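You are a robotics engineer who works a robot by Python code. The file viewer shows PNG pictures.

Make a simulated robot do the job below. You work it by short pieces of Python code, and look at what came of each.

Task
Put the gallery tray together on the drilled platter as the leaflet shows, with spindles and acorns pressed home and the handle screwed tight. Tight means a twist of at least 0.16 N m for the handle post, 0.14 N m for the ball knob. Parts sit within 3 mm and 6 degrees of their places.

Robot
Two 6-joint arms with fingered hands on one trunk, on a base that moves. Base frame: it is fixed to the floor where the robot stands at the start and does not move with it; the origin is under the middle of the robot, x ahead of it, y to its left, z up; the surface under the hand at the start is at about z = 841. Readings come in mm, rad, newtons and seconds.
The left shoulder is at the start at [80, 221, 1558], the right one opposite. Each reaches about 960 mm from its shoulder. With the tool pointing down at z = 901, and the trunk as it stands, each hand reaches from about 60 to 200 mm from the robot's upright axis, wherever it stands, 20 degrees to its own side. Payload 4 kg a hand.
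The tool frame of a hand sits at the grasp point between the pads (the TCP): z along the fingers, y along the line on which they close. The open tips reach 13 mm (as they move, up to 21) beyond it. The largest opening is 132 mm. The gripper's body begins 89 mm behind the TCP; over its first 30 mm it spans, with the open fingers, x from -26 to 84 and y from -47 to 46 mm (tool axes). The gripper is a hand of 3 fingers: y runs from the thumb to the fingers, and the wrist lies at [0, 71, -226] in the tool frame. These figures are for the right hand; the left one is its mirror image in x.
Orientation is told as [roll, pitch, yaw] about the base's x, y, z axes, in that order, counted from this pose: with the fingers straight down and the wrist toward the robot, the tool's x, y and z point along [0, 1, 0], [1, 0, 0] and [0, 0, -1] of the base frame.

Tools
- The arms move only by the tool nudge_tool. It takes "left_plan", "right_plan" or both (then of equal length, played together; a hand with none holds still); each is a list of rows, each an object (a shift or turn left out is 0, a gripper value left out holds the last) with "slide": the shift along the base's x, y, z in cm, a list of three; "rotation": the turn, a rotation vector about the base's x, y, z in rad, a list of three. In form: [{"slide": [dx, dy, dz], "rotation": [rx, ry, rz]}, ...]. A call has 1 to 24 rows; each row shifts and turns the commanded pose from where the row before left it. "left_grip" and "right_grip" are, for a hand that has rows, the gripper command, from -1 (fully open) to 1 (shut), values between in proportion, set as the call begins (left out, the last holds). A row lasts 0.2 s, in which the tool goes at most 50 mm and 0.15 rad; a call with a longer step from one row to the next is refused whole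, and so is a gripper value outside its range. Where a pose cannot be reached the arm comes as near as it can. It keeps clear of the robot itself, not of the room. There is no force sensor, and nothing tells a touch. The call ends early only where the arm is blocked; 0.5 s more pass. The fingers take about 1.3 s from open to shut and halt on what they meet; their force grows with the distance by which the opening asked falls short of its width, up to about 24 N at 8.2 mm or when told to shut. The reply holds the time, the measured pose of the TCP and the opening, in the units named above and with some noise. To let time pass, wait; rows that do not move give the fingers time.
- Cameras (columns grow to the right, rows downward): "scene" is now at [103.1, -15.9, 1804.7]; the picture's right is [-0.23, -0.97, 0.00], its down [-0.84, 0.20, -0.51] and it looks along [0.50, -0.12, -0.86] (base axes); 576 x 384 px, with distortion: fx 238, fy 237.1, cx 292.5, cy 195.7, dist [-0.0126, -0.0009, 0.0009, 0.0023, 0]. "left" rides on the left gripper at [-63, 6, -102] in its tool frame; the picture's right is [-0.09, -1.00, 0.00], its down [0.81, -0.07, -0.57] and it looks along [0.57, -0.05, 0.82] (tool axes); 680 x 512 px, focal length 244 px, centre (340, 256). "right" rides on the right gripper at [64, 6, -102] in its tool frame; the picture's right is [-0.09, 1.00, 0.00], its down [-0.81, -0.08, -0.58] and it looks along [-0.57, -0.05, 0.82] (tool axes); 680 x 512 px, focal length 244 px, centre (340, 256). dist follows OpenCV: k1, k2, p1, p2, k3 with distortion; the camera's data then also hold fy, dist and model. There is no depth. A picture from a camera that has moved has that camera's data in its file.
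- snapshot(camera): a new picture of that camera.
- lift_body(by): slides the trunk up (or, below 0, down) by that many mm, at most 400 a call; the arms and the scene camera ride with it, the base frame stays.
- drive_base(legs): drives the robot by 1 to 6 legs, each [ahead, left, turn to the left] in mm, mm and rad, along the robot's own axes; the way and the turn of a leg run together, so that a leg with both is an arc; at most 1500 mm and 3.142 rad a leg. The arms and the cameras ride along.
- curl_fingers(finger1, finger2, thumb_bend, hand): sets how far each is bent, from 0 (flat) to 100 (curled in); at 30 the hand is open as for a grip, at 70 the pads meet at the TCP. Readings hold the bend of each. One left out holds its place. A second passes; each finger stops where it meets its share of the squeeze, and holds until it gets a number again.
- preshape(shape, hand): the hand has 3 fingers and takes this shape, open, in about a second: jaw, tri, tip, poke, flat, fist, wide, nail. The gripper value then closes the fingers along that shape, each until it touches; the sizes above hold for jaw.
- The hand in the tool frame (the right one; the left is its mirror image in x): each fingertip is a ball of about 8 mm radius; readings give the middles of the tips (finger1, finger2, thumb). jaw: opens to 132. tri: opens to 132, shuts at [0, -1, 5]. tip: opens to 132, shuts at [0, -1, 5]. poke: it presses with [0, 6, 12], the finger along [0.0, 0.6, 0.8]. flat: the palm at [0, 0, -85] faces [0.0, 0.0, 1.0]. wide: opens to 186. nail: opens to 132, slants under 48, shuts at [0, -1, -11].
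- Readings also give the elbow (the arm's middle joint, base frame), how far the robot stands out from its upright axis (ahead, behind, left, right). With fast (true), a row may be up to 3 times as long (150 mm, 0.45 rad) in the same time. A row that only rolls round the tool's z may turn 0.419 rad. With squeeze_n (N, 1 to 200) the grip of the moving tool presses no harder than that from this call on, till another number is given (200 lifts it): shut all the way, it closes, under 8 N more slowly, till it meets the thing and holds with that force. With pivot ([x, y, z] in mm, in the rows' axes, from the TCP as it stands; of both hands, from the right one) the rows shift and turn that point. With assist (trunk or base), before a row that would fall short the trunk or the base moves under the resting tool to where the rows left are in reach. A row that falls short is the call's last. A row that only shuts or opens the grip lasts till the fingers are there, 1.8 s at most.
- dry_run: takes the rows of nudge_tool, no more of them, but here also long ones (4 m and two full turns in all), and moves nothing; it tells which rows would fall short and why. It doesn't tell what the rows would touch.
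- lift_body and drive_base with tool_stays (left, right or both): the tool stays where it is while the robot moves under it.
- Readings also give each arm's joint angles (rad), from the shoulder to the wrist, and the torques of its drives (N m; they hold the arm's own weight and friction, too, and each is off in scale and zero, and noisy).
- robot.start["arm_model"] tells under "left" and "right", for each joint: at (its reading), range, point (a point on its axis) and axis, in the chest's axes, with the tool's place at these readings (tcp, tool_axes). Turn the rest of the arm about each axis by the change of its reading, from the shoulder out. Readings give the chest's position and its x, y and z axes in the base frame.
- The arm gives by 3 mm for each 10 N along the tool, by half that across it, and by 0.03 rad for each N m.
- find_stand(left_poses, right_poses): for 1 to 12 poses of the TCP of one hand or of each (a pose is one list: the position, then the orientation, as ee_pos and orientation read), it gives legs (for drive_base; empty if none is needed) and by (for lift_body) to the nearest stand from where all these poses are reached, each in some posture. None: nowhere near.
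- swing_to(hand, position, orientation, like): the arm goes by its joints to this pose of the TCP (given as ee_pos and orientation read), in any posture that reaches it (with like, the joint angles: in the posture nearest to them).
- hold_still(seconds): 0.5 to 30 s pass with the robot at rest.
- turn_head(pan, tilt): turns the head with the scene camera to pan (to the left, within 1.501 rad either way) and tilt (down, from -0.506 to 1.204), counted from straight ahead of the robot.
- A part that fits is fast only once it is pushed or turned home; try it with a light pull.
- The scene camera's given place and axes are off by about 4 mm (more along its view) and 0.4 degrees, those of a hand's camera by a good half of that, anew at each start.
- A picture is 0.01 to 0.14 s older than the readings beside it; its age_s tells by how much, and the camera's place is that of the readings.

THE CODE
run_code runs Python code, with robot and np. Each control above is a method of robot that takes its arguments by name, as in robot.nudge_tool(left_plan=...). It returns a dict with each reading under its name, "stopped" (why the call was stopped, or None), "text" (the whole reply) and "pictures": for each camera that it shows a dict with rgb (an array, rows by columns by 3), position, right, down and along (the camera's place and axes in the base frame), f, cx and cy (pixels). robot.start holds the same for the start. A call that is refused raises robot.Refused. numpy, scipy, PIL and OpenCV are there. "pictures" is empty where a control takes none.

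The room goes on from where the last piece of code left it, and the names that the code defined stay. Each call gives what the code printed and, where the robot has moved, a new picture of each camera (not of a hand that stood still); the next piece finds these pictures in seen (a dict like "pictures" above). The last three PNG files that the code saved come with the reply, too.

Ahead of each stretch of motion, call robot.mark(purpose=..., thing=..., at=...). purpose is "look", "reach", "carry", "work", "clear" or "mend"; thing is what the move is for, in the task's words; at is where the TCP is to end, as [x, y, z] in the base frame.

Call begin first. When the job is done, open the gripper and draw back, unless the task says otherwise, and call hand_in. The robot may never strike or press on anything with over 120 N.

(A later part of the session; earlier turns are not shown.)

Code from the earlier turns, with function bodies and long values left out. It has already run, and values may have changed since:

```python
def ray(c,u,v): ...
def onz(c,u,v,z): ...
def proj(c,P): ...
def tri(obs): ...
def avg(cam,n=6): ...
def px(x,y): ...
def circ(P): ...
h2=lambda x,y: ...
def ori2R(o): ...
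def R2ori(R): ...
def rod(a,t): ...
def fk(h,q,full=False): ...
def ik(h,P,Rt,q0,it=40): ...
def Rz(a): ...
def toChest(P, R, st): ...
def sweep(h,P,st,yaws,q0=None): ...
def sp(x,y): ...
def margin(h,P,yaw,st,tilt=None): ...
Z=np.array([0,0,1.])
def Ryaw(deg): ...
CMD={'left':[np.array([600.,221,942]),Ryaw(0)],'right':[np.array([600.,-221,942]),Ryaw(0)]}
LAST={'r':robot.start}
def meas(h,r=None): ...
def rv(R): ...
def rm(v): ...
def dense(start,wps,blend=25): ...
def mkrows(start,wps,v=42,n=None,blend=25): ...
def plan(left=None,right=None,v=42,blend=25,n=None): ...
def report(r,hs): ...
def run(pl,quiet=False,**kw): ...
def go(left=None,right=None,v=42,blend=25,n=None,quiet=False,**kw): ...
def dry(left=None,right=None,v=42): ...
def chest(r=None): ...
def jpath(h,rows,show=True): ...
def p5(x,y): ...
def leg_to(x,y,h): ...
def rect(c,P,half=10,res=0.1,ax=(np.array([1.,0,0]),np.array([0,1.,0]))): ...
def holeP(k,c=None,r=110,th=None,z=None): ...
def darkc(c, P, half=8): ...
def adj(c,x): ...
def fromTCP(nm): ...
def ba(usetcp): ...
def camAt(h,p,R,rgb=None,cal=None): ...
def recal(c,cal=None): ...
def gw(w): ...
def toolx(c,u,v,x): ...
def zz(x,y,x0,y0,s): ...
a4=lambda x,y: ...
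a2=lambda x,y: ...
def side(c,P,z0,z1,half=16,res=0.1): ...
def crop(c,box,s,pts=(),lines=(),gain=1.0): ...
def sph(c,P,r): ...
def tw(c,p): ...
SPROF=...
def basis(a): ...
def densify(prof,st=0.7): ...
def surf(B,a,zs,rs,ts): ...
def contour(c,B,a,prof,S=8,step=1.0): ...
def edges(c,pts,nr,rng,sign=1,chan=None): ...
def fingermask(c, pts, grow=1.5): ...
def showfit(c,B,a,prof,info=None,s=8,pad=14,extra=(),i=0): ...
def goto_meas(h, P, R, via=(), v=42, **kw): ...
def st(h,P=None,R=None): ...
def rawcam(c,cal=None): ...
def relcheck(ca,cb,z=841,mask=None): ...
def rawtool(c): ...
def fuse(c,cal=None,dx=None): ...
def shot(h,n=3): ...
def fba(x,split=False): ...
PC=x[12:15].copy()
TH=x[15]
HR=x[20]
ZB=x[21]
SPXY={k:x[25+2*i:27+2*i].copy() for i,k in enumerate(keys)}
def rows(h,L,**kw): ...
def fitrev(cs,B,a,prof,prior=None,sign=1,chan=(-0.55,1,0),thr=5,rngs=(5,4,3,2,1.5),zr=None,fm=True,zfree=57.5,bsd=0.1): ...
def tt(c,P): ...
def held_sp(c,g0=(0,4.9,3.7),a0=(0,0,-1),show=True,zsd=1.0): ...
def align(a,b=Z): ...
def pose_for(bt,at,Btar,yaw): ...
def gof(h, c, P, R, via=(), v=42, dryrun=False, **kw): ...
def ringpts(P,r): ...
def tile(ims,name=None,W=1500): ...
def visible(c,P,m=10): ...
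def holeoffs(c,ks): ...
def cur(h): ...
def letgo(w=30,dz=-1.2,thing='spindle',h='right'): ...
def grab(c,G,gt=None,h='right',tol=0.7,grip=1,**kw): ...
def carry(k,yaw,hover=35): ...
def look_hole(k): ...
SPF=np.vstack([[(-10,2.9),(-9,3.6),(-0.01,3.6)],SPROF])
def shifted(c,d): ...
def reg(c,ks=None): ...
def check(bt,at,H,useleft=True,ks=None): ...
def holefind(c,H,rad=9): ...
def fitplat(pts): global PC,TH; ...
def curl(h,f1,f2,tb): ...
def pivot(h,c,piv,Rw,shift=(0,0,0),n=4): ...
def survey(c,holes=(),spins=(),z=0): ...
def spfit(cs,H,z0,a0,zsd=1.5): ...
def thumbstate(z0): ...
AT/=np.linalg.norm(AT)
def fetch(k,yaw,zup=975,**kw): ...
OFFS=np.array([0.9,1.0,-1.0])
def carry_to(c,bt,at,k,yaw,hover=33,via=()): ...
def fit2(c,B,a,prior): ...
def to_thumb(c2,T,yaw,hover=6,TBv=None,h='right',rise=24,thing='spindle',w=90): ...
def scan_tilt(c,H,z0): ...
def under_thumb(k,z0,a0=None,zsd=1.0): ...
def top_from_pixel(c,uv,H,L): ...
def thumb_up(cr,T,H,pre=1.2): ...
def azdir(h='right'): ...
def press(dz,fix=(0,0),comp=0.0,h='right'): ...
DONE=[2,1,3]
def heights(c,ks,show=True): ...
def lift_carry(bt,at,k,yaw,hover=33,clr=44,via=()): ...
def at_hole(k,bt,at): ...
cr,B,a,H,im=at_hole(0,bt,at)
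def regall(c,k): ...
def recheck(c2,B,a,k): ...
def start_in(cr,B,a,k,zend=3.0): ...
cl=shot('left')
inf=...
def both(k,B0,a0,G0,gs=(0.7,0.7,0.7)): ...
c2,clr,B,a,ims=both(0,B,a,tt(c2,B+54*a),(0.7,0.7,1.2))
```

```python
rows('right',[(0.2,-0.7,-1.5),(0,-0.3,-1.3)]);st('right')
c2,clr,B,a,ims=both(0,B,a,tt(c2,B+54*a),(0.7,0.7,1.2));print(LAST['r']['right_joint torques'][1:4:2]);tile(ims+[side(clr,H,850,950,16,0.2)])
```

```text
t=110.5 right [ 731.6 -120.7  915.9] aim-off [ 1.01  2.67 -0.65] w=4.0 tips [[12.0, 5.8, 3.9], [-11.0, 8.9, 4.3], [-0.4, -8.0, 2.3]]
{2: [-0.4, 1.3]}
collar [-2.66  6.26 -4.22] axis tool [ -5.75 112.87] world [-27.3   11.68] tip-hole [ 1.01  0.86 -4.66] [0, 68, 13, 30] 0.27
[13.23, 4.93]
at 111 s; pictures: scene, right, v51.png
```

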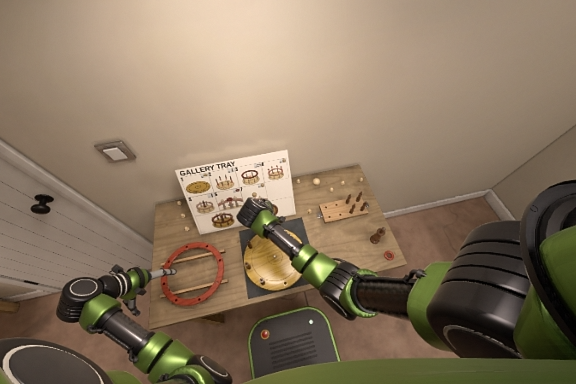

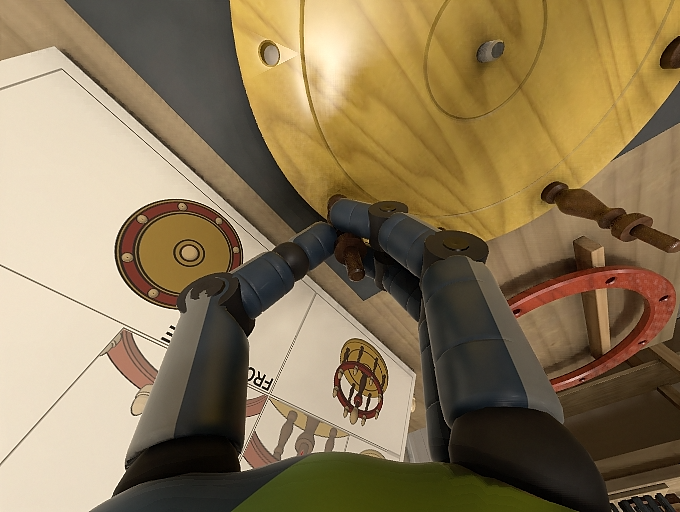

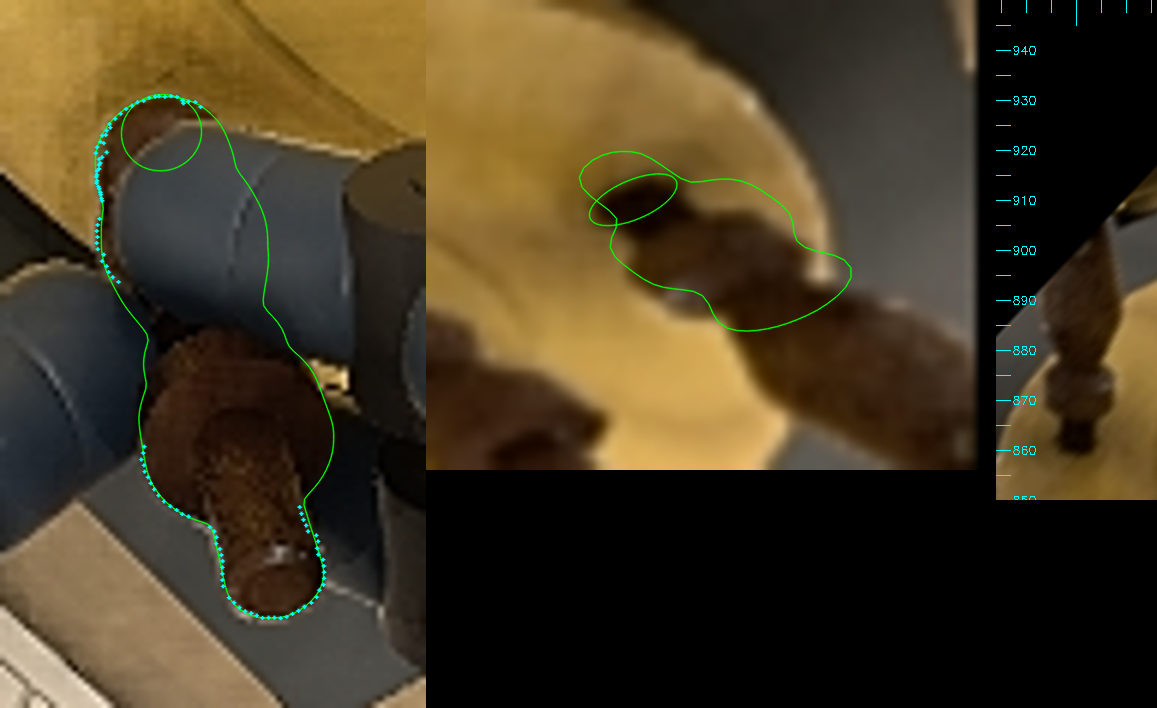

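```python
robot.mark(purpose='mend',thing='spindle',at=(meas('right')[0]+[0,0,-4]).tolist())
r=robot.curl_fingers(thumb_bend=66,hand='right');LAST['r']=r;print(r['right_bend'],r['right_fingertips'])
def both2(k,B0,a0,zs=1.5):
    H=holeP(k,PC,HR,TH);c2=regall(shot('right'),k);cl=shot('left');clr=reg(cl,[j for j in (0,6,7,5) if j not in DONE and j!=k])
    B,a,inf=fitrev([c2,clr],B0,a0,SPROF,prior=lambda b,a:np.r_[(b-a*(b[2]-H[2])-H)[:2]/0.5,(b[2]-B0[2])/zs],rngs=(4,3,2,1.5),bsd=0.3,zr=(0.5,80))
    print('collar',tt(c2,B+54*a),'world',a[:2]*1000,'base-hole',B-H,inf['n'],round(inf['rms'],2),LAST['r']['right_joint torques'][1:4:2])
    return c2,clr,B,a,[showfit(c2,B,a,SPROF,inf,5,15),side(clr,H,850,950,16,0.17)]
c2,clr,B,a,ims=both2(0,H+[0,0,7.5],a);tile(ims)
```

```text
[71.0, 70.0, 65.0] [[12.0, 5.8, 3.9], [-12.1, 8.1, 5.6], [-0.1, -14.3, 1.9]]
{2: [-0.5, 1.2]}
collar [-0.01  4.49 -9.01] world [ -3.88 -16.51] base-hole [ 0.21 -1.03  9.06] 173 0.31 [15.59, 6.11]
at 111 s; pictures: scene, right, v52.png
```

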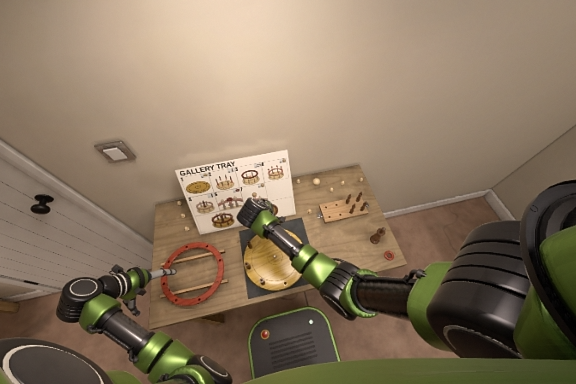

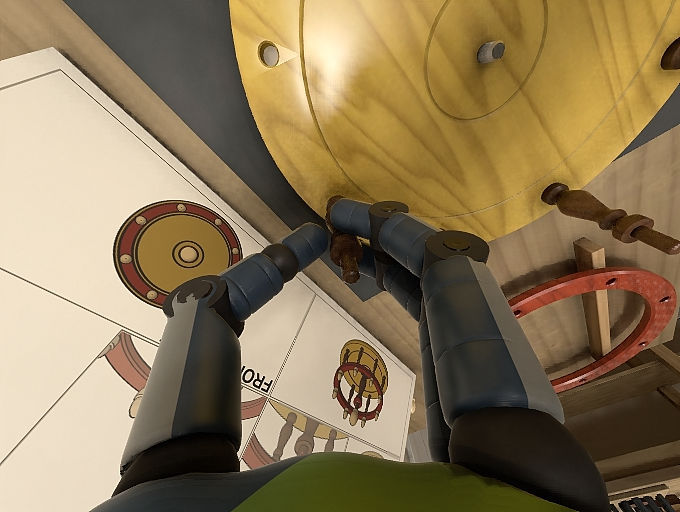

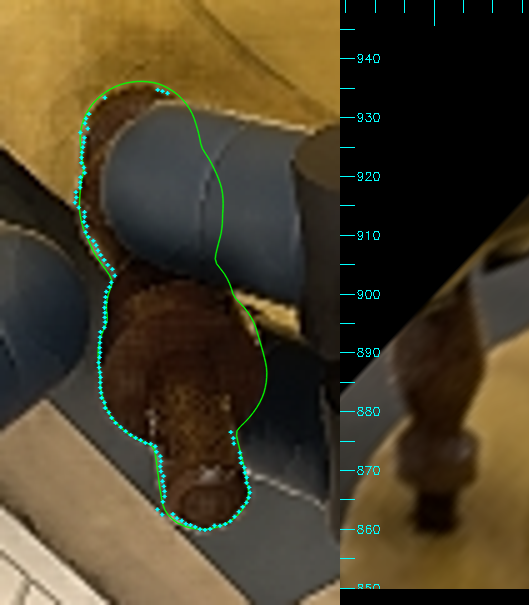

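```python
r=robot.curl_fingers(thumb_bend=68,hand='right');LAST['r']=r;print(r['right_bend'],r['right_fingertips'])
ty=c2['tR'][:,1]*[1,1,0]
rows('right',[(0,0.4,-3),tuple(ty*0.5+[0,0.3,-4]),tuple(ty*0.8+[0,0,-4]),tuple(ty*0.7+[0,0,-3])]);st('right')
c2,clr,B,a,ims=both2(0,B,a);tile(ims)
```

```text
[71.0, 70.0, 68.0] [[12.0, 5.8, 3.9], [-13.3, 8.7, 4.6], [-0.7, -11.7, 4.3]]
t=113.8 right [ 730.3 -120.2  903.7] aim-off [1.58 1.8  1.15] w=7.5 tips [[11.8, 6.8, 5.0], [-12.8, 9.9, 4.7], [-0.2, -11.4, 4.7]]
{7: [0.8, 1.7]}
collar [  0.7    2.71 -20.29] world [ 10.87 -45.7 ] base-hole [-0.37  0.41  9.08] 87 0.34 [12.96, 4.72]
at 114 s; pictures: scene, right, v53.png
```

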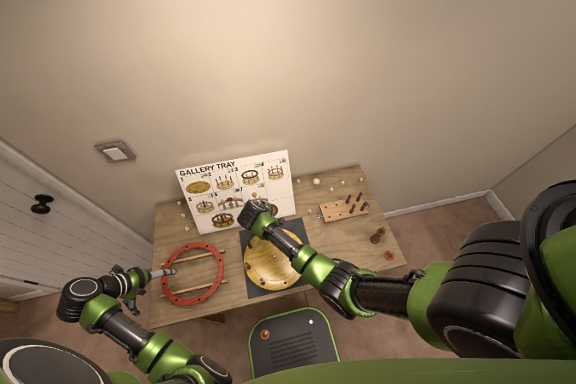

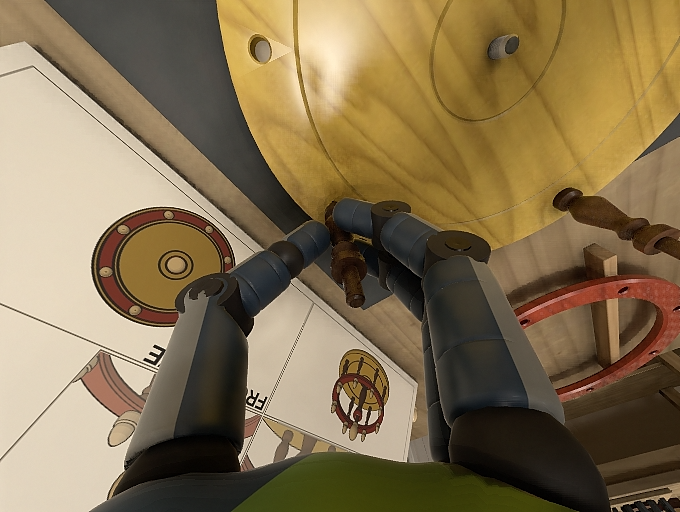

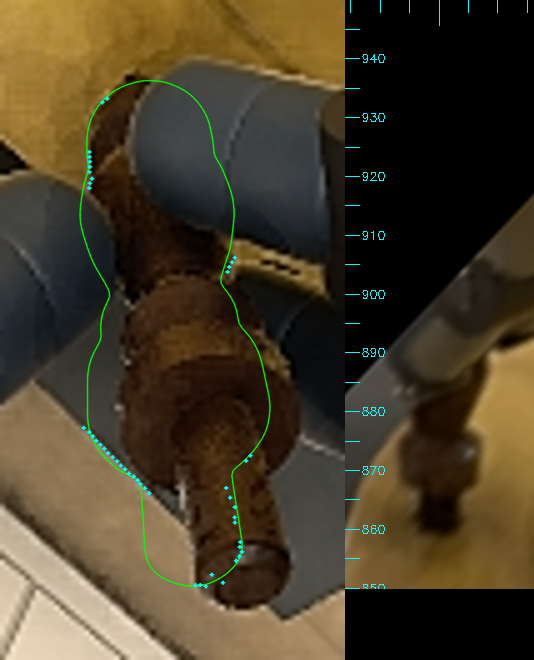

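```python
lo=np.floor(contour(c2,B,a,SPROF)[0].min(0)).astype(int)-15
T=top_from_pixel(c2,zz(247,572,lo[0],lo[1],5),H,82);a0=(T-H)/82;print(a0*1000)
rows('right',[(0,0,0)],right_grip=1,squeeze_n=12);st('right')
def both2(k,B0,a0,zs=1.5):
    H=holeP(k,PC,HR,TH);c2=regall(shot('right'),k);cl=shot('left');clr=reg(cl,[j for j in (0,6,7,5) if j not in DONE and j!=k])
    B,a,inf=fitrev([c2],B0,a0,SPROF,prior=lambda b,a:np.r_[(b-a*(b[2]-H[2])-H)[:2]/0.3,(b[2]-B0[2])/zs],rngs=(5,3,2,1.5),zr=(38,80),zfree=38)
    print('collar',tt(c2,B+54*a),'world',a[:2]*1000,'base-hole',B-H,inf['n'],round(inf['rms'],2),LAST['r']['right_joint torques'][1:4:2])
    return c2,clr,B,a,[showfit(c2,B,a,SPROF,inf,5,15),side(clr,H,850,950,16,0.17)]
c2,clr,B,a,ims=both2(0,H+8.3*a0,a0);tile(ims)
```

```text
[-25.22  10.68 999.62]
t=114.7 right [ 730.2 -121.1  901.6] aim-off [ 1.48  0.9  -0.95] w=2.3 tips [[11.8, 6.8, 5.0], [-12.8, 9.9, 4.7], [-0.6, -8.7, 3.8]]
{7: [0.5, 1.1]}
collar [ -0.58   5.13 -22.91] world [-29.4   -5.93] base-hole [-0.27 -0.08  9.81] 38 0.49 [14.63, 4.71]
at 115 s; pictures: scene, right, v54.png
```

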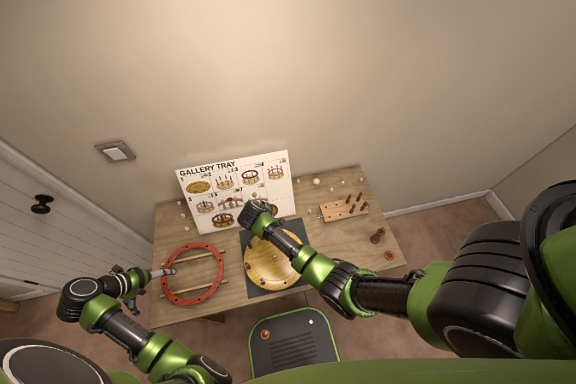

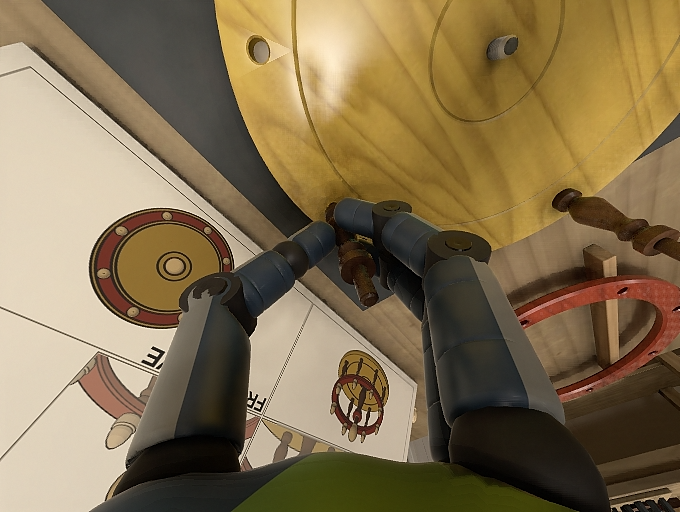

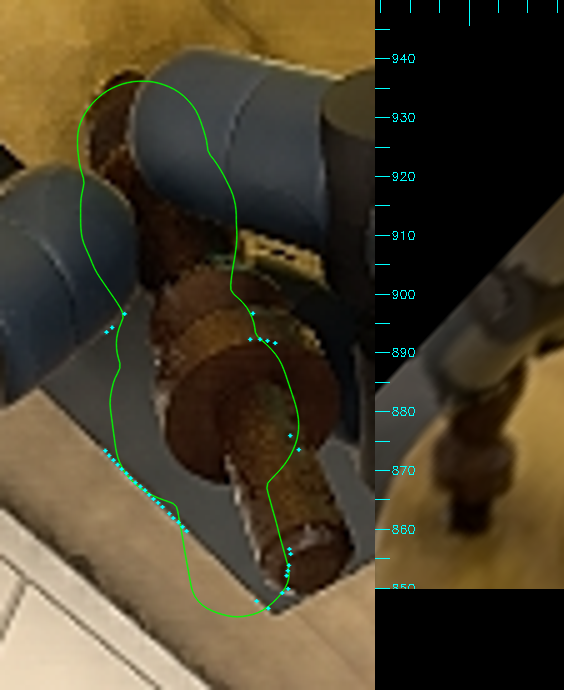

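```python
lo=np.floor(contour(c2,B,a,SPROF)[0].min(0)).astype(int)-15
T=top_from_pixel(c2,zz(308,557,lo[0],lo[1],5),H,82.5);a0=(T-H)/82.5;print(a0*1000)
LUM=(0.3,0.55,0.15)
def fit_hi(c2,H,z0,a0,zs=1.5):
    B,a,inf=fitrev([c2],H+z0*a0,a0,SPROF,prior=lambda b,a:np.r_[(b-a*(b[2]-H[2])/a[2]-H)[:2]/0.3,(b[2]-H[2]-z0)/zs],rngs=(3,2,1.5),zr=(40,80),zfree=40,thr=4)
    print('collar',tt(c2,B+54*a),'tool axis',c2['tR'].T@a*1000,'world',a[:2]*1000,'base-hole',B-H,inf['n'],round(inf['rms'],2),LAST['r']['right_joint torques'][1:4:2]);return B,a,inf
B,a,inf=fit_hi(c2,H,8.8,a0)
tile([showfit(c2,B,a,SPROF,inf,6,15,[proj(c2,ringpts(H,4.5))])])
```

```text
[-88.48   2.89 996.07]
collar [ -2.23   8.9  -19.16] tool axis [ -18.09  181.51 -983.22] world [-86.46  46.34] base-hole [-0.47  0.05  6.63] 124 0.32 [14.63, 4.71]
at 115 s; pictures: v55.png
```

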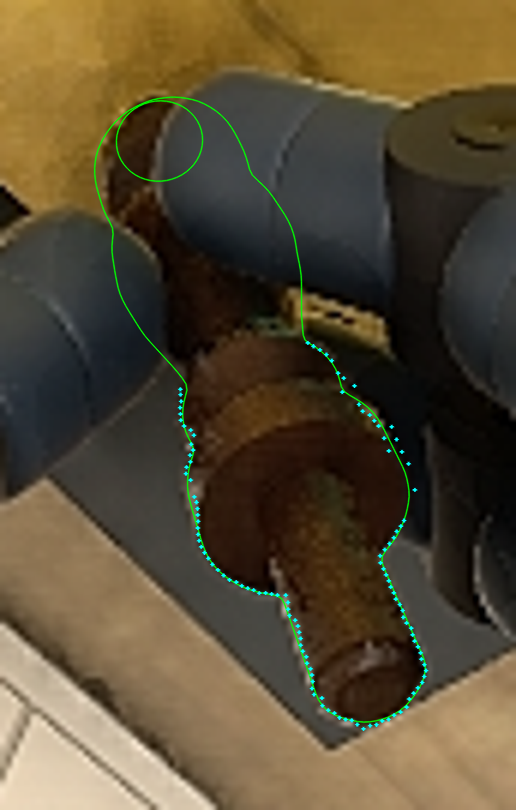

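```python
a=np.array([-0.087,0.015,1]);a/=np.linalg.norm(a);B=H+8.2*a
pivot('right',c2,H-[0,0,1],align(a),(0,0,-1.5),n=2);st('right')
rows('right',[(0,0,-2),(-0.2,-0.2,-2)]);st('right')
c2=regall(shot('right'),0);cl=shot('left');clr=reg(cl,(6,7))
B,a,inf=fit_hi(c2,H,6.5,Z,0.7)
tile([showfit(c2,B,a,SPROF,inf,5,15,[proj(c2,ringpts(H,4.5))]),side(clr,H,850,950,16,0.17)])
```

```text
t=115.7 right [ 731.7 -121.   900.9] aim-off [-0.61  1.62  0.12] w=2.6 tips [[11.8, 6.8, 5.0], [-12.8, 9.9, 4.7], [-0.6, -8.7, 3.8]]
t=116.4 right [ 732.8 -121.4  899. ] aim-off [0.69 1.42 2.22] w=2.7 tips [[11.8, 6.8, 5.0], [-12.8, 9.9, 4.7], [-0.6, -8.7, 3.8]]
{7: [0.2, 0.6]}
collar [ -1.62   8.95 -20.17] tool axis [ -12.21  179.34 -983.71] world [ 2.46 24.8 ] base-hole [ 0.07 -0.03  5.18] 130 0.34 [13.31, 3.48]
at 116 s; pictures: scene, right, v56.png
```

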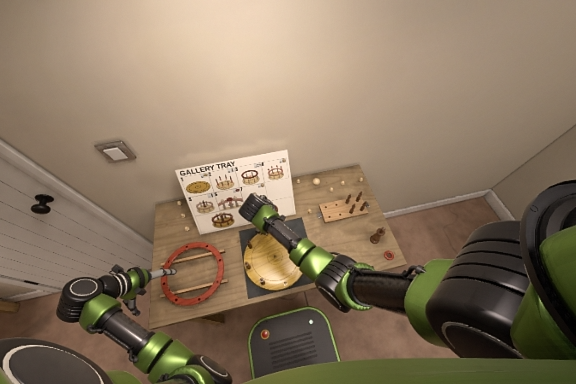

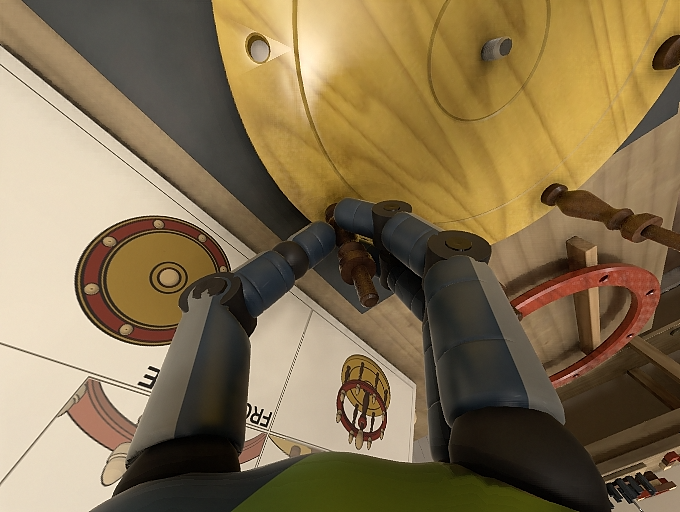

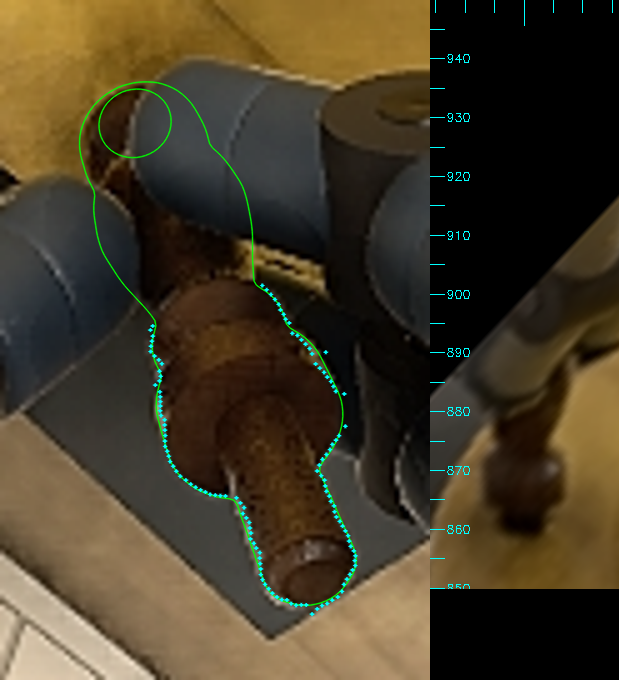

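```python
rows('right',[(-0.2,-0.5,-2),(-0.1,-0.2,-1.5)]);st('right')
c2=regall(shot('right'),0);cl=shot('left');clr=reg(cl,(6,7))
B,a,inf=fit_hi(c2,H,4.5,Z,0.7)
tile([showfit(c2,B,a,SPROF,inf,4,15,[proj(c2,ringpts(H,4.5))]),side(clr,H,850,950,16,0.2)])
```

```text
t=117.0 right [ 733.1 -121.4  898.4] aim-off [1.29 2.12 5.12] w=3.2 tips [[11.8, 6.8, 5.0], [-11.7, 11.0, 5.3], [-0.5, -9.0, 3.4]]
{}
collar [ -1.78   9.26 -19.78] tool axis [ -25.09  185.36 -982.35] world [ 0.82 36.48] base-hole [0.16 0.2  3.91] 132 0.35 [10.44, 2.01]
at 117 s; pictures: scene, v57.png
```

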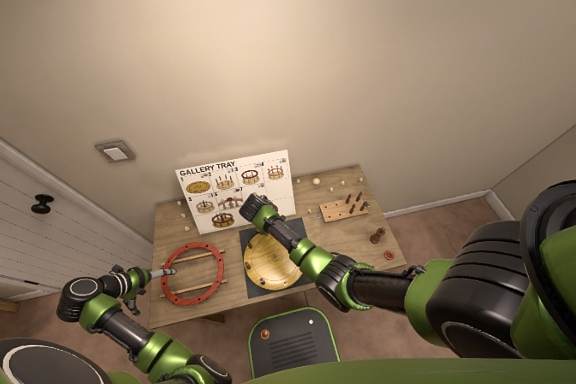

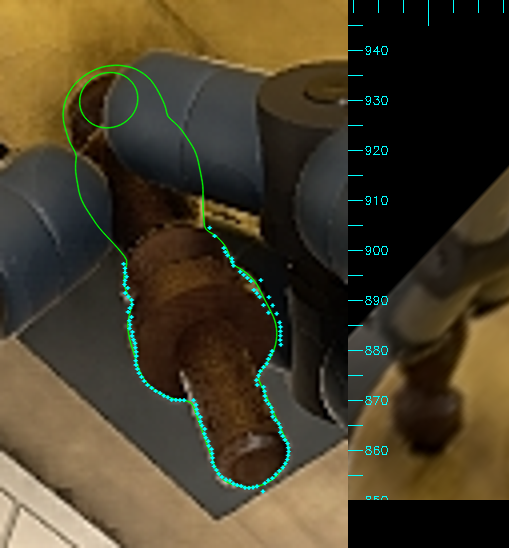

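```python
robot.mark(purpose='work',thing='spindle',at=(meas('right')[0]+[0,0,-4.5]).tolist())
rows('right',[(-0.3,-0.7,-2.5),(-0.2,-0.4,-2.5)]);st('right')
c2=regall(shot('right'),0);cl=shot('left');clr=reg(cl,(6,7))
B,a,inf=fit_hi(c2,H,1.5,Z,1.0)
tile([showfit(c2,B,a,SPROF,inf,4,15,[proj(c2,ringpts(H,4.5))]),side(clr,H,850,950,16,0.2)])
```

```text
t=117.7 right [ 733.5 -122.8  893.4] aim-off [2.19 1.82 5.12] w=3.5 tips [[11.8, 6.8, 5.0], [-11.7, 11.0, 5.3], [-0.5, -9.0, 3.4]]
{}
collar [ -2.11   9.37 -19.7 ] tool axis [ -14.35  179.26 -983.7 ] world [ 2.91 22.46] base-hole [ 0.25 -0.14 -0.18] 129 0.32 [8.12, 1.16]
at 118 s; pictures: scene, right, v58.png
```

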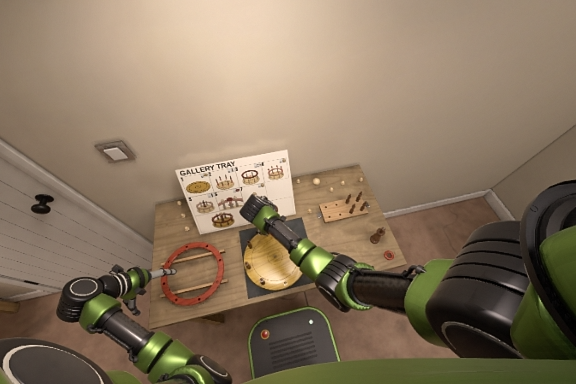

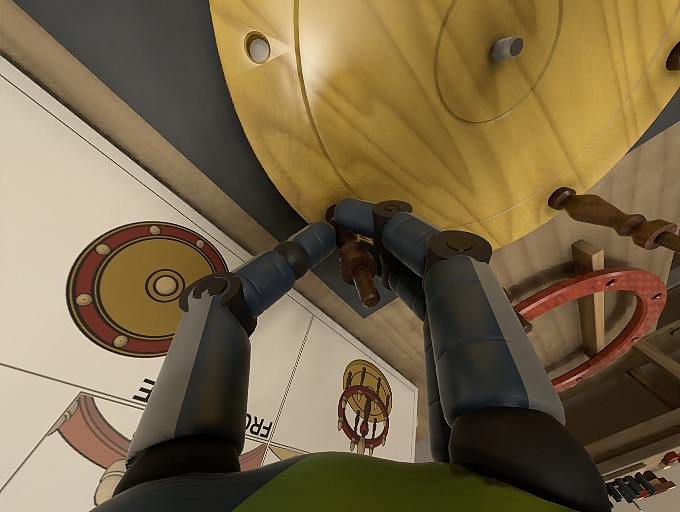

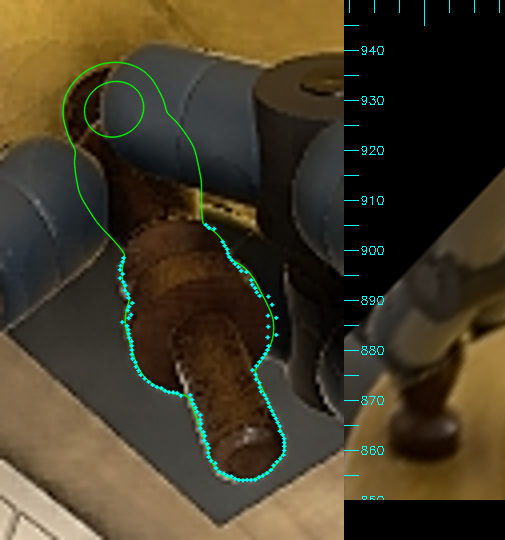

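```python
rows('right',[(-0.3,-0.4,-2),(-0.1,-0.2,-1.2)]);st('right')
c2=regall(shot('right'),0);cl=shot('left');clr=reg(cl,(6,7))
B,a,inf=fit_hi(c2,H,0,Z,1.0)
tile([showfit(c2,B,a,SPROF,inf,4,15,[proj(c2,ringpts(H,4.5))]),side(clr,H,850,950,16,0.2)])
```

```text
t=118.4 right [ 732.7 -122.2  892.3] aim-off [1.79 3.02 7.22] w=4.8 tips [[11.4, 8.3, 4.3], [-12.5, 11.9, 5.5], [-0.1, -8.3, 3.5]]
{}
collar [ -2.34  10.39 -19.93] tool axis [ -30.5   202.89 -978.73] world [-16.35  45.16] base-hole [ 0.27  0.02 -0.99] 131 0.32 [6.18, 0.56]
at 118 s; pictures: scene, v59.png
```

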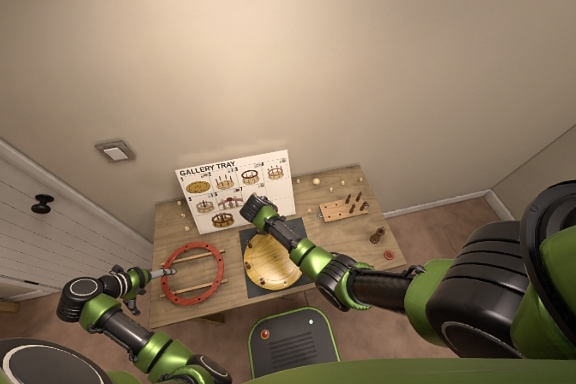

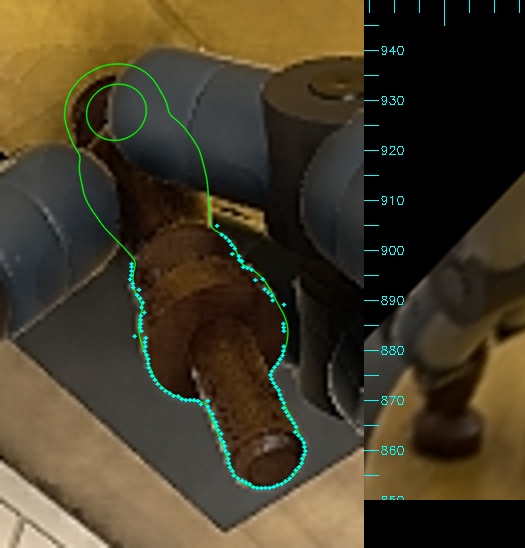

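```python
DONE=[2,1,3,0]
robot.mark(purpose='clear',thing='spindle',at=(meas('right')[0]+[0,0,75]).tolist())
rows('right',[(0,0,0.5),(0.4,0.8,3),(0.4,0.8,6),(0,0,14),(0,0,24),(0,-2,22),(2,-10,12),(3,-12,4)],right_grip=gw(36));st('right')
c=shot('right');pts=survey(c,(4,5,6,7),(2,3));fitplat(pts) if len(pts)>1 else None
tile(heights(c,DONE))
```

```text
t=121.4 right [ 738.2 -148.2  968.8] aim-off [ 1.49 -0.58 -1.78] w=36.0 tips [[12.1, 27.1, 5.4], [-11.8, 25.9, 5.5], [0.1, -27.8, 4.0]]
{2: [0.7, 0.3], 3: [0.7, 0.3]}
platter moved [0.65 0.26] turned -0.05 res [-0. -0.  0.  0.]
2 base-hole [-0.01  0.    0.05] tilt [ 3.19 -2.94] top [ 0.22 -0.22 73.75] 179 0.21
1 base-hole [ 0.12 -0.   -8.27] tilt [-65.5  221.77] top [-4.7  16.34 63.43] 40 0.42
3 base-hole [-0.01 -0.03  0.05] tilt [4.67 2.15] top [ 0.33  0.13 73.75] 273 0.28
0 base-hole [-0.08  0.04  0.15] tilt [-3.12 -9.26] top [-0.31 -0.65 73.84] 118 0.28
at 121 s; pictures: scene, right, v60.png
```

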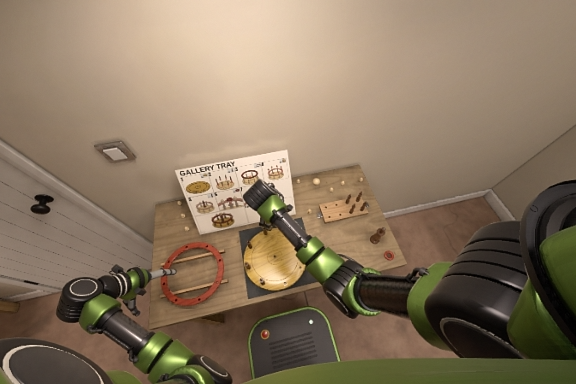

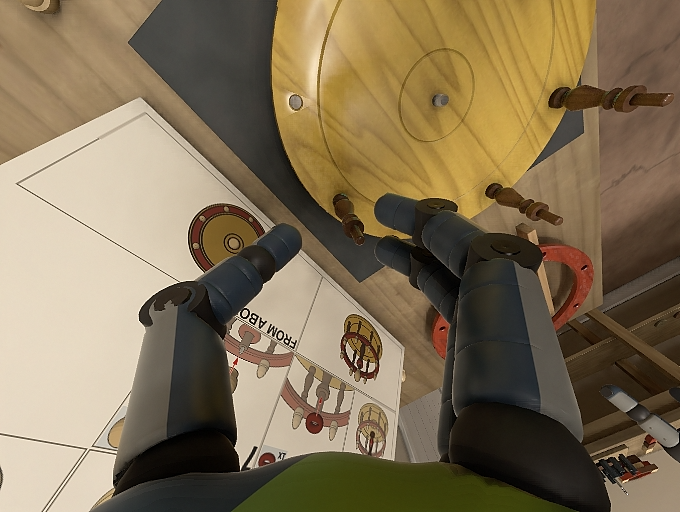

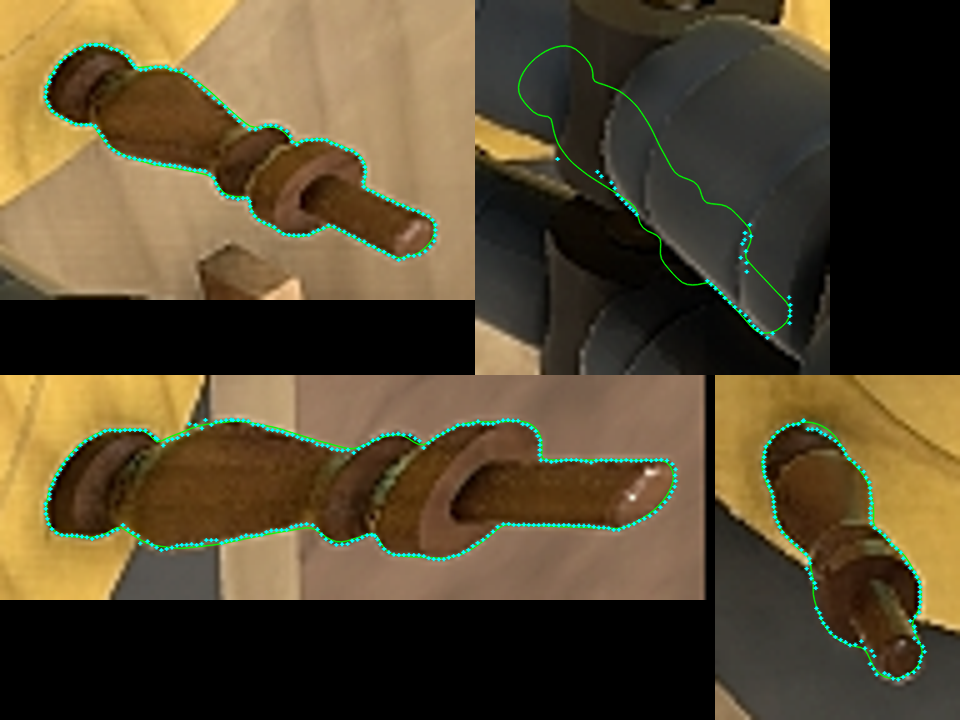

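```python
LV=25.0;GT=np.array([0,3.2,4.8])
def fetch(k,yaw,zup=975,w=30,via0=(),**kw):
    P,R=pose_for(GT,AT,np.r_[SPXY[k],ZB+LV],yaw)
    robot.mark(purpose='reach',thing='spindle',at=P.tolist())
    p0=CMD['right'][0]+OFFS;base={'tp':p0,'tR':CMD['right'][1]}
    via=([(np.r_[p0[:2],zup],CMD['right'][1])] if p0[2]<zup-12 else [])+list(via0)+[(np.r_[P[:2],972.],R)]
    P1=P+[0,0,kw.pop('stop',0)]
    gof('right',base,P1,R,via=via,dryrun=True,right_grip=gw(w),**kw)
    st('right',P1,R)
    return look_rack(k)+(R,)
def look_rack(k):
    c=shot('right');B,a,inf=fitrev(c,np.r_[SPXY[k],ZB],Z,SPROF,prior=lambda b,a:np.r_[(b[2]-ZB)/0.3,a[:2]/0.003])
    G=B+LV*a;print('grip point in tool',tt(c,G),'vs grid',B[:2]-SPXY[k],'n',inf['n'],round(inf['rms'],2))
    return c,G,showfit(c,B,a,SPROF,inf,4,30)
c,G,im,Rg=fetch('f3',160,w=27,stop=22)
# clearance of the thumb's joints to the neighbours at the final height
Pf=G-Rg@GT
for k in ('b3','b4','f4'):
    q=[Pf+Rg@np.array(p) for p in ((0,-21,4),(0,-32,-14),(0,-41,-31),(0,-51,-47))];print(k,[round(float(np.linalg.norm(p[:2]-SPXY[k])),1) for p in q],[round(float(p[2]-ZB)) for p in q])
tile([im])
```

```text
t=124.2 right [ 816.7 -494.6  906.8] aim-off [ 0.51  1.35 -1.22] w=26.1 miss [-0.39  0.35 -0.22] rot [-1.2  2.7  6.6] tips [[11.9, 21.4, 5.1], [-12.1, 20.7, 5.0], [-0.3, -22.9, 3.7]]
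grip point in tool [-0.1   0.46 26.71] vs grid [ 0.74 -0.03] n 189 0.23
b3 [30.9, 25.9, 25.7, 29.9] [24, 41, 58, 73]
b4 [46.6, 35.5, 27.1, 19.9] [24, 41, 58, 73]
f4 [43.1, 44.7, 48.4, 54.4] [24, 41, 58, 73]
at 124 s; pictures: scene, right, v61.png
```

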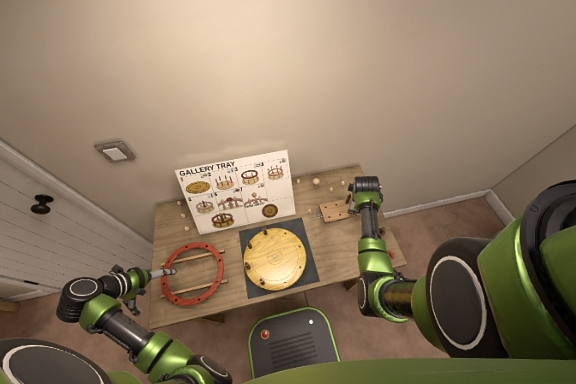

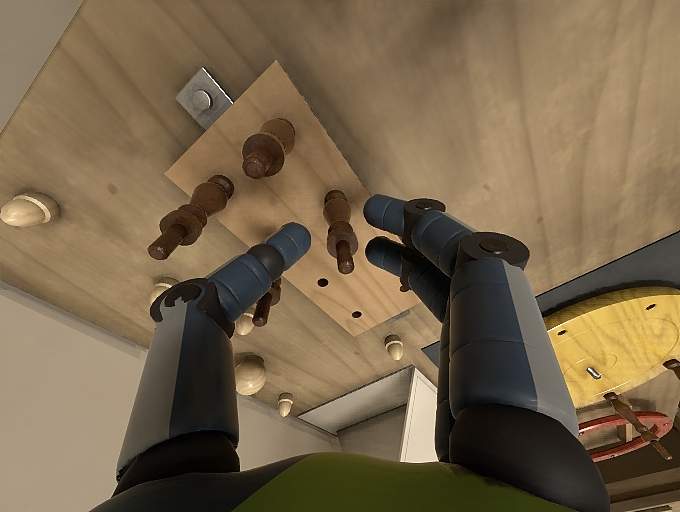

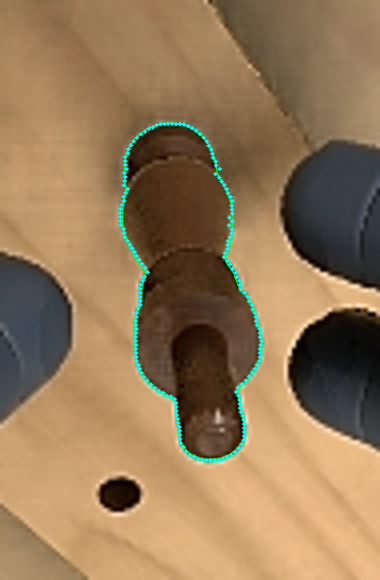

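```python
def fit3(c,B,a,prior):
    return fitrev([c],B,a,SPROF,prior=prior,rngs=(6,4,3,2,1.5,1.5),zfree=36,thr=4)
def down_grab(c,G,Rg,k,sq=10):
    gof('right',c,G-Rg@GT,Rg,v=12);st('right',G-Rg@GT)
    c,G,im=look_rack(k)
    grab(c,G,squeeze_n=sq,tol=0.9)
    c=shot('right');B0=np.r_[SPXY[k],ZB]
    B,a,inf=fit3(c,B0,Z,lambda b,a:np.r_[(b-B0)/[1.2,1.2,0.4],tt(c,b+LV*a)[0]/0.7])
    print('grip',tt(c,B+LV*a),'axis',(c['tR'].T@a*1000)[:2],'base',B-B0,inf['n'],round(inf['rms'],2))
    return c,B,a,showfit(c,B,a,SPROF,inf,5,15)
c,B,a,im=down_grab(c,G,Rg,'f3');tile([im])
```

```text
t=125.3 right [ 818.3 -495.7  884. ] aim-off [ 1.16  0.58 -1.97] w=26.1 miss [ 0.45 -0.75 -1.16] tips [[11.9, 21.4, 5.1], [-12.1, 20.7, 5.0], [-0.3, -22.9, 3.7]]
grip point in tool [0.35 4.71 4.32] vs grid [ 0.19 -0.76] n 228 0.25
t=127.7 right [ 816.5 -495.   885.4] aim-off [ 0.86  1.1  -1.16] w=5.6 tips [[12.5, 10.7, 5.1], [-11.7, 11.9, 5.2], [-0.1, -10.9, 4.2]]
grip [-0.92  4.39  4.7 ] axis [-25.98 108.88] base [-0.03 -0.11  0.3 ] 189 0.27
at 128 s; pictures: scene, right, v62.png
```

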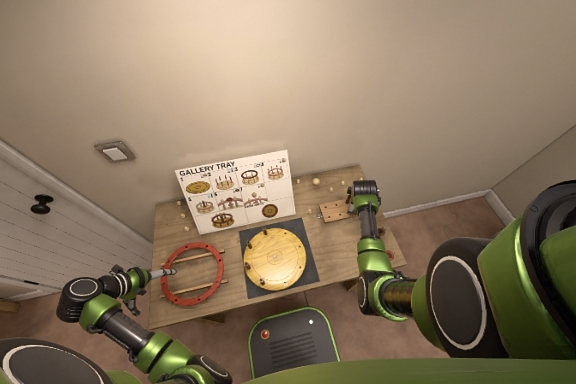

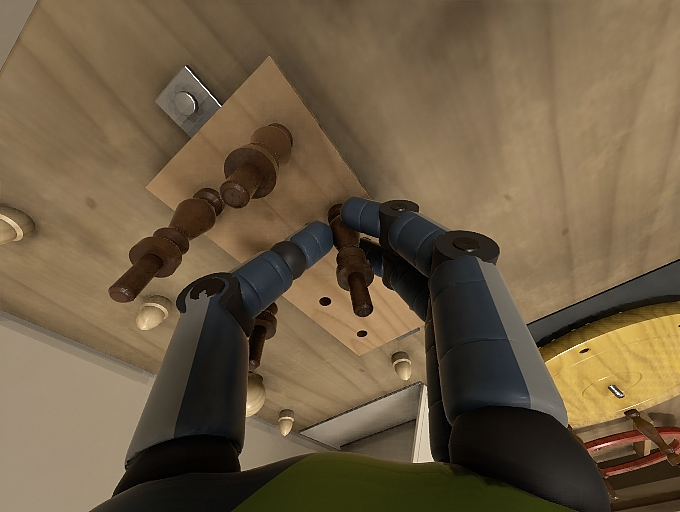

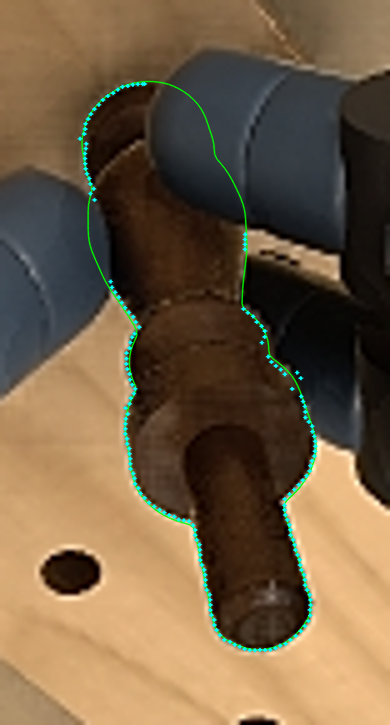

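```python
def look_held(k,bt,at,sd=(0.4,0.8,0.5)):
    H=holeP(k,PC,HR,TH);c2=regall(shot('right'),k);G0=bt+LV*at
    B,a,inf=fit3(c2,tw(c2,bt),c2['tR']@at,lambda b,a:(tt(c2,b+LV*a)-G0)/np.array(sd))
    print('grip',tt(c2,B+LV*a),'axis tool',(c2['tR'].T@a*1000)[:2],'world',a[:2]*1000,'tip-hole',B-10*a-H,inf['n'],round(inf['rms'],2),LAST['r']['right_joint torques'][1:4:2])
    return c2,B,a,showfit(c2,B,a,SPROF,inf,5,26,[proj(c2,ringpts(H,4.5))])
bt,at=tt(c,B),c['tR'].T@a
lift_carry(bt,at,4,162,hover=30)
c2,B,a,im=look_held(4,bt,at);tile([im])
```

```text
t=131.3 right [ 529.  -197.5  919.8] aim-off [-0.17  0.67 -1.53] w=5.7 miss [-1.07 -0.33 -0.53] rot [-3.  -2.3 -2.6] tips [[11.7, 8.8, 4.9], [-11.7, 11.9, 5.2], [-0.4, -10.0, 3.9]]
{5: [0.3, 1.8], 6: [-0.2, 1.9], 7: [-0.2, 1.7], 2: [0.9, 2.6], 3: [0.7, 2.0]}
grip [-1.04  4.65  4.55] axis tool [  2.3  101.42] world [ -2.61 -26.7 ] tip-hole [-0.91 -1.13 19.55] 170 0.27 [3.18, 6.01]
at 131 s; pictures: scene, right, v63.png
```

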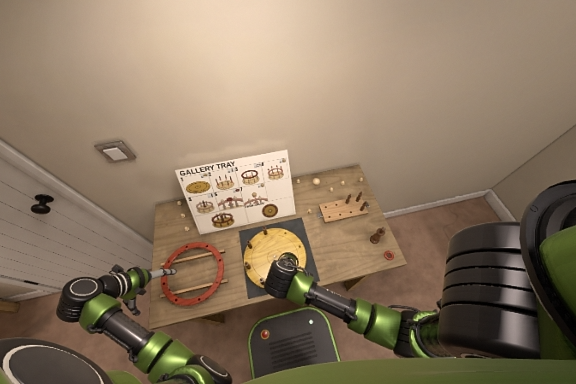

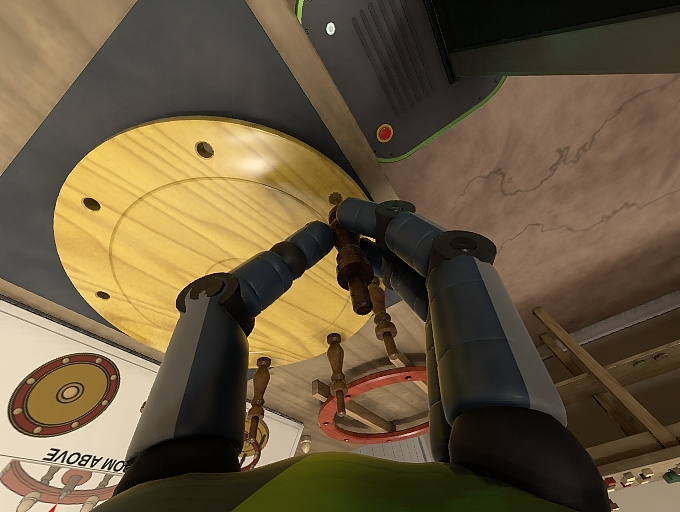

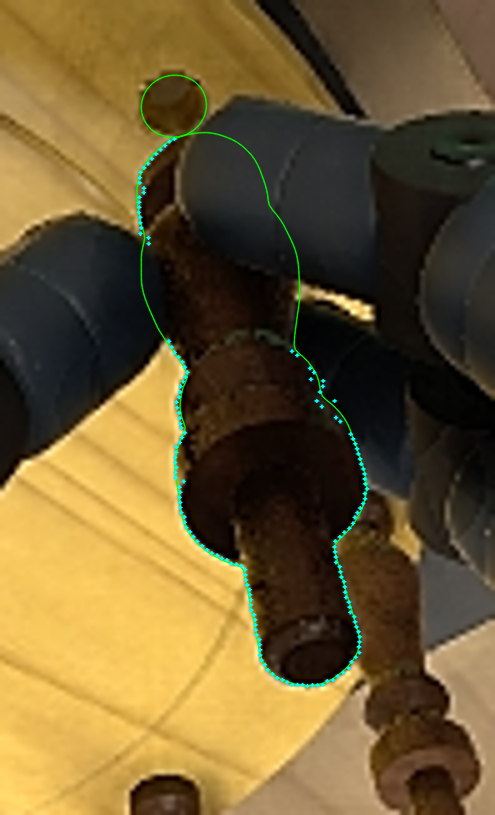

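```python
def to_mouth(c2,B,a,k,z=12.5):
    H=holeP(k,PC,HR,TH);bt,at=tt(c2,B),c2['tR'].T@a
    R=align(a)@c2['tR'];P=H+[0,0,z]-R@bt
    gof('right',c2,P,R,v=12);st('right')
    return look_held(k,bt,at)
c2,B,a,im=to_mouth(c2,B,a,4);tile([im])
```

```text
t=132.5 right [ 531.1 -195.6  902.6] aim-off [ 0.92  0.39 -1.75] w=5.5 tips [[11.7, 8.8, 4.9], [-11.7, 11.9, 5.2], [-0.4, -10.0, 3.9]]
{5: [0.7, 0.2], 6: [0.5, 0.4], 7: [0.2, 0.2], 2: [0.7, 0.7], 3: [0.6, 0.4]}
grip [-1.01  4.61  4.71] axis tool [ 0.18 96.76] world [6.94 2.71] tip-hole [0.62 1.19 2.53] 165 0.26 [4.71, 5.77]
at 133 s; pictures: scene, right, v64.png
```

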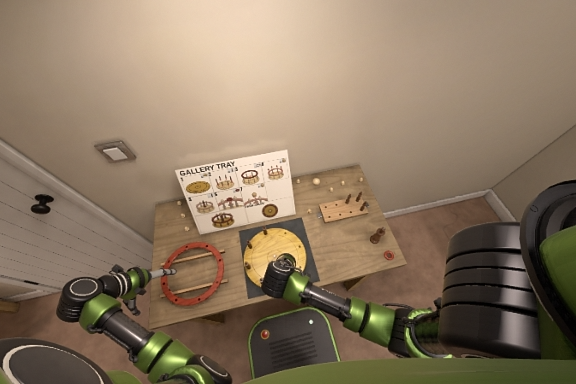

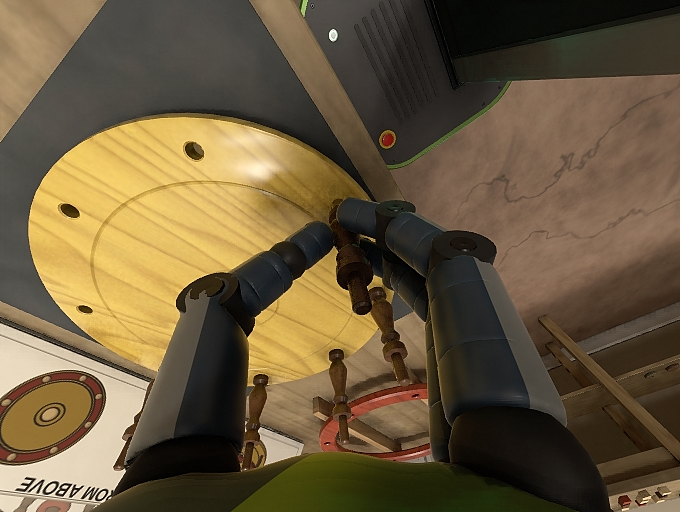

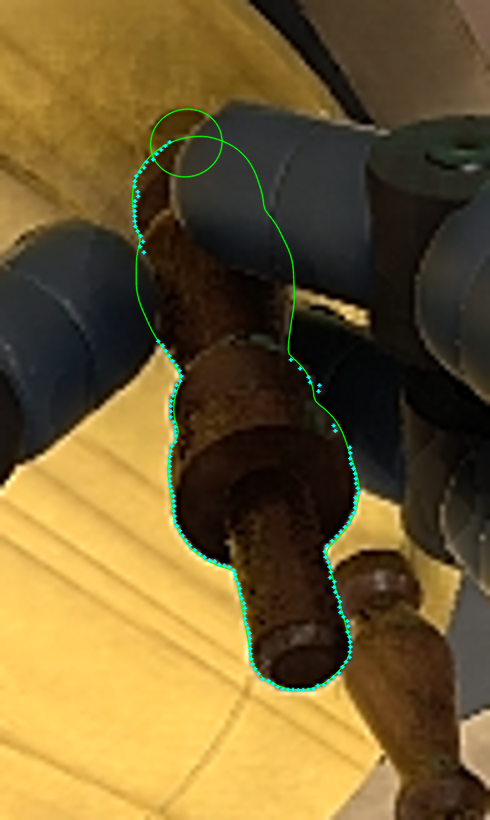

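```python
def push_in(c2,B,a,k,bias=(0,0),depth=8.0):
    H=holeP(k,PC,HR,TH);e=B-10*a-H;fx=-e[:2]+bias;d=e[2]+depth;az=azdir()
    robot.mark(purpose='work',thing='spindle',at=(meas('right')[0]+[fx[0],fx[1],-e[2]-10]).tolist())
    rows('right',[(fx[0],fx[1],-0.1*d),(0,0,-0.25*d),(0,0,-0.25*d),tuple(-0.3*az+[0,0,-0.22*d]),tuple(-0.3*az+[0,0,-0.18*d])]);st('right')
    return look_held(k,tt(c2,B),c2['tR'].T@a,(0.4,0.8,0.8))
c2,B,a,im=push_in(c2,B,a,4,(0.3,0));tile([im])
```

```text
t=133.8 right [ 529.3 -195.7  896.2] aim-off [-0.21  1.96  2.38] w=5.3 tips [[11.7, 8.8, 4.9], [-11.7, 11.9, 5.2], [-0.4, -10.0, 3.9]]
{5: [0.3, 0.5], 6: [0.3, 0.7], 7: [0.4, 0.8], 2: [0.6, 1.8], 3: [0.3, 1.1]}
grip [-1.23  4.94  4.28] axis tool [-32.48 106.81] world [ 5.41 35.76] tip-hole [-0.42 -0.94 -3.86] 175 0.29 [3.19, 3.49]
at 134 s; pictures: scene, right, v65.png
```

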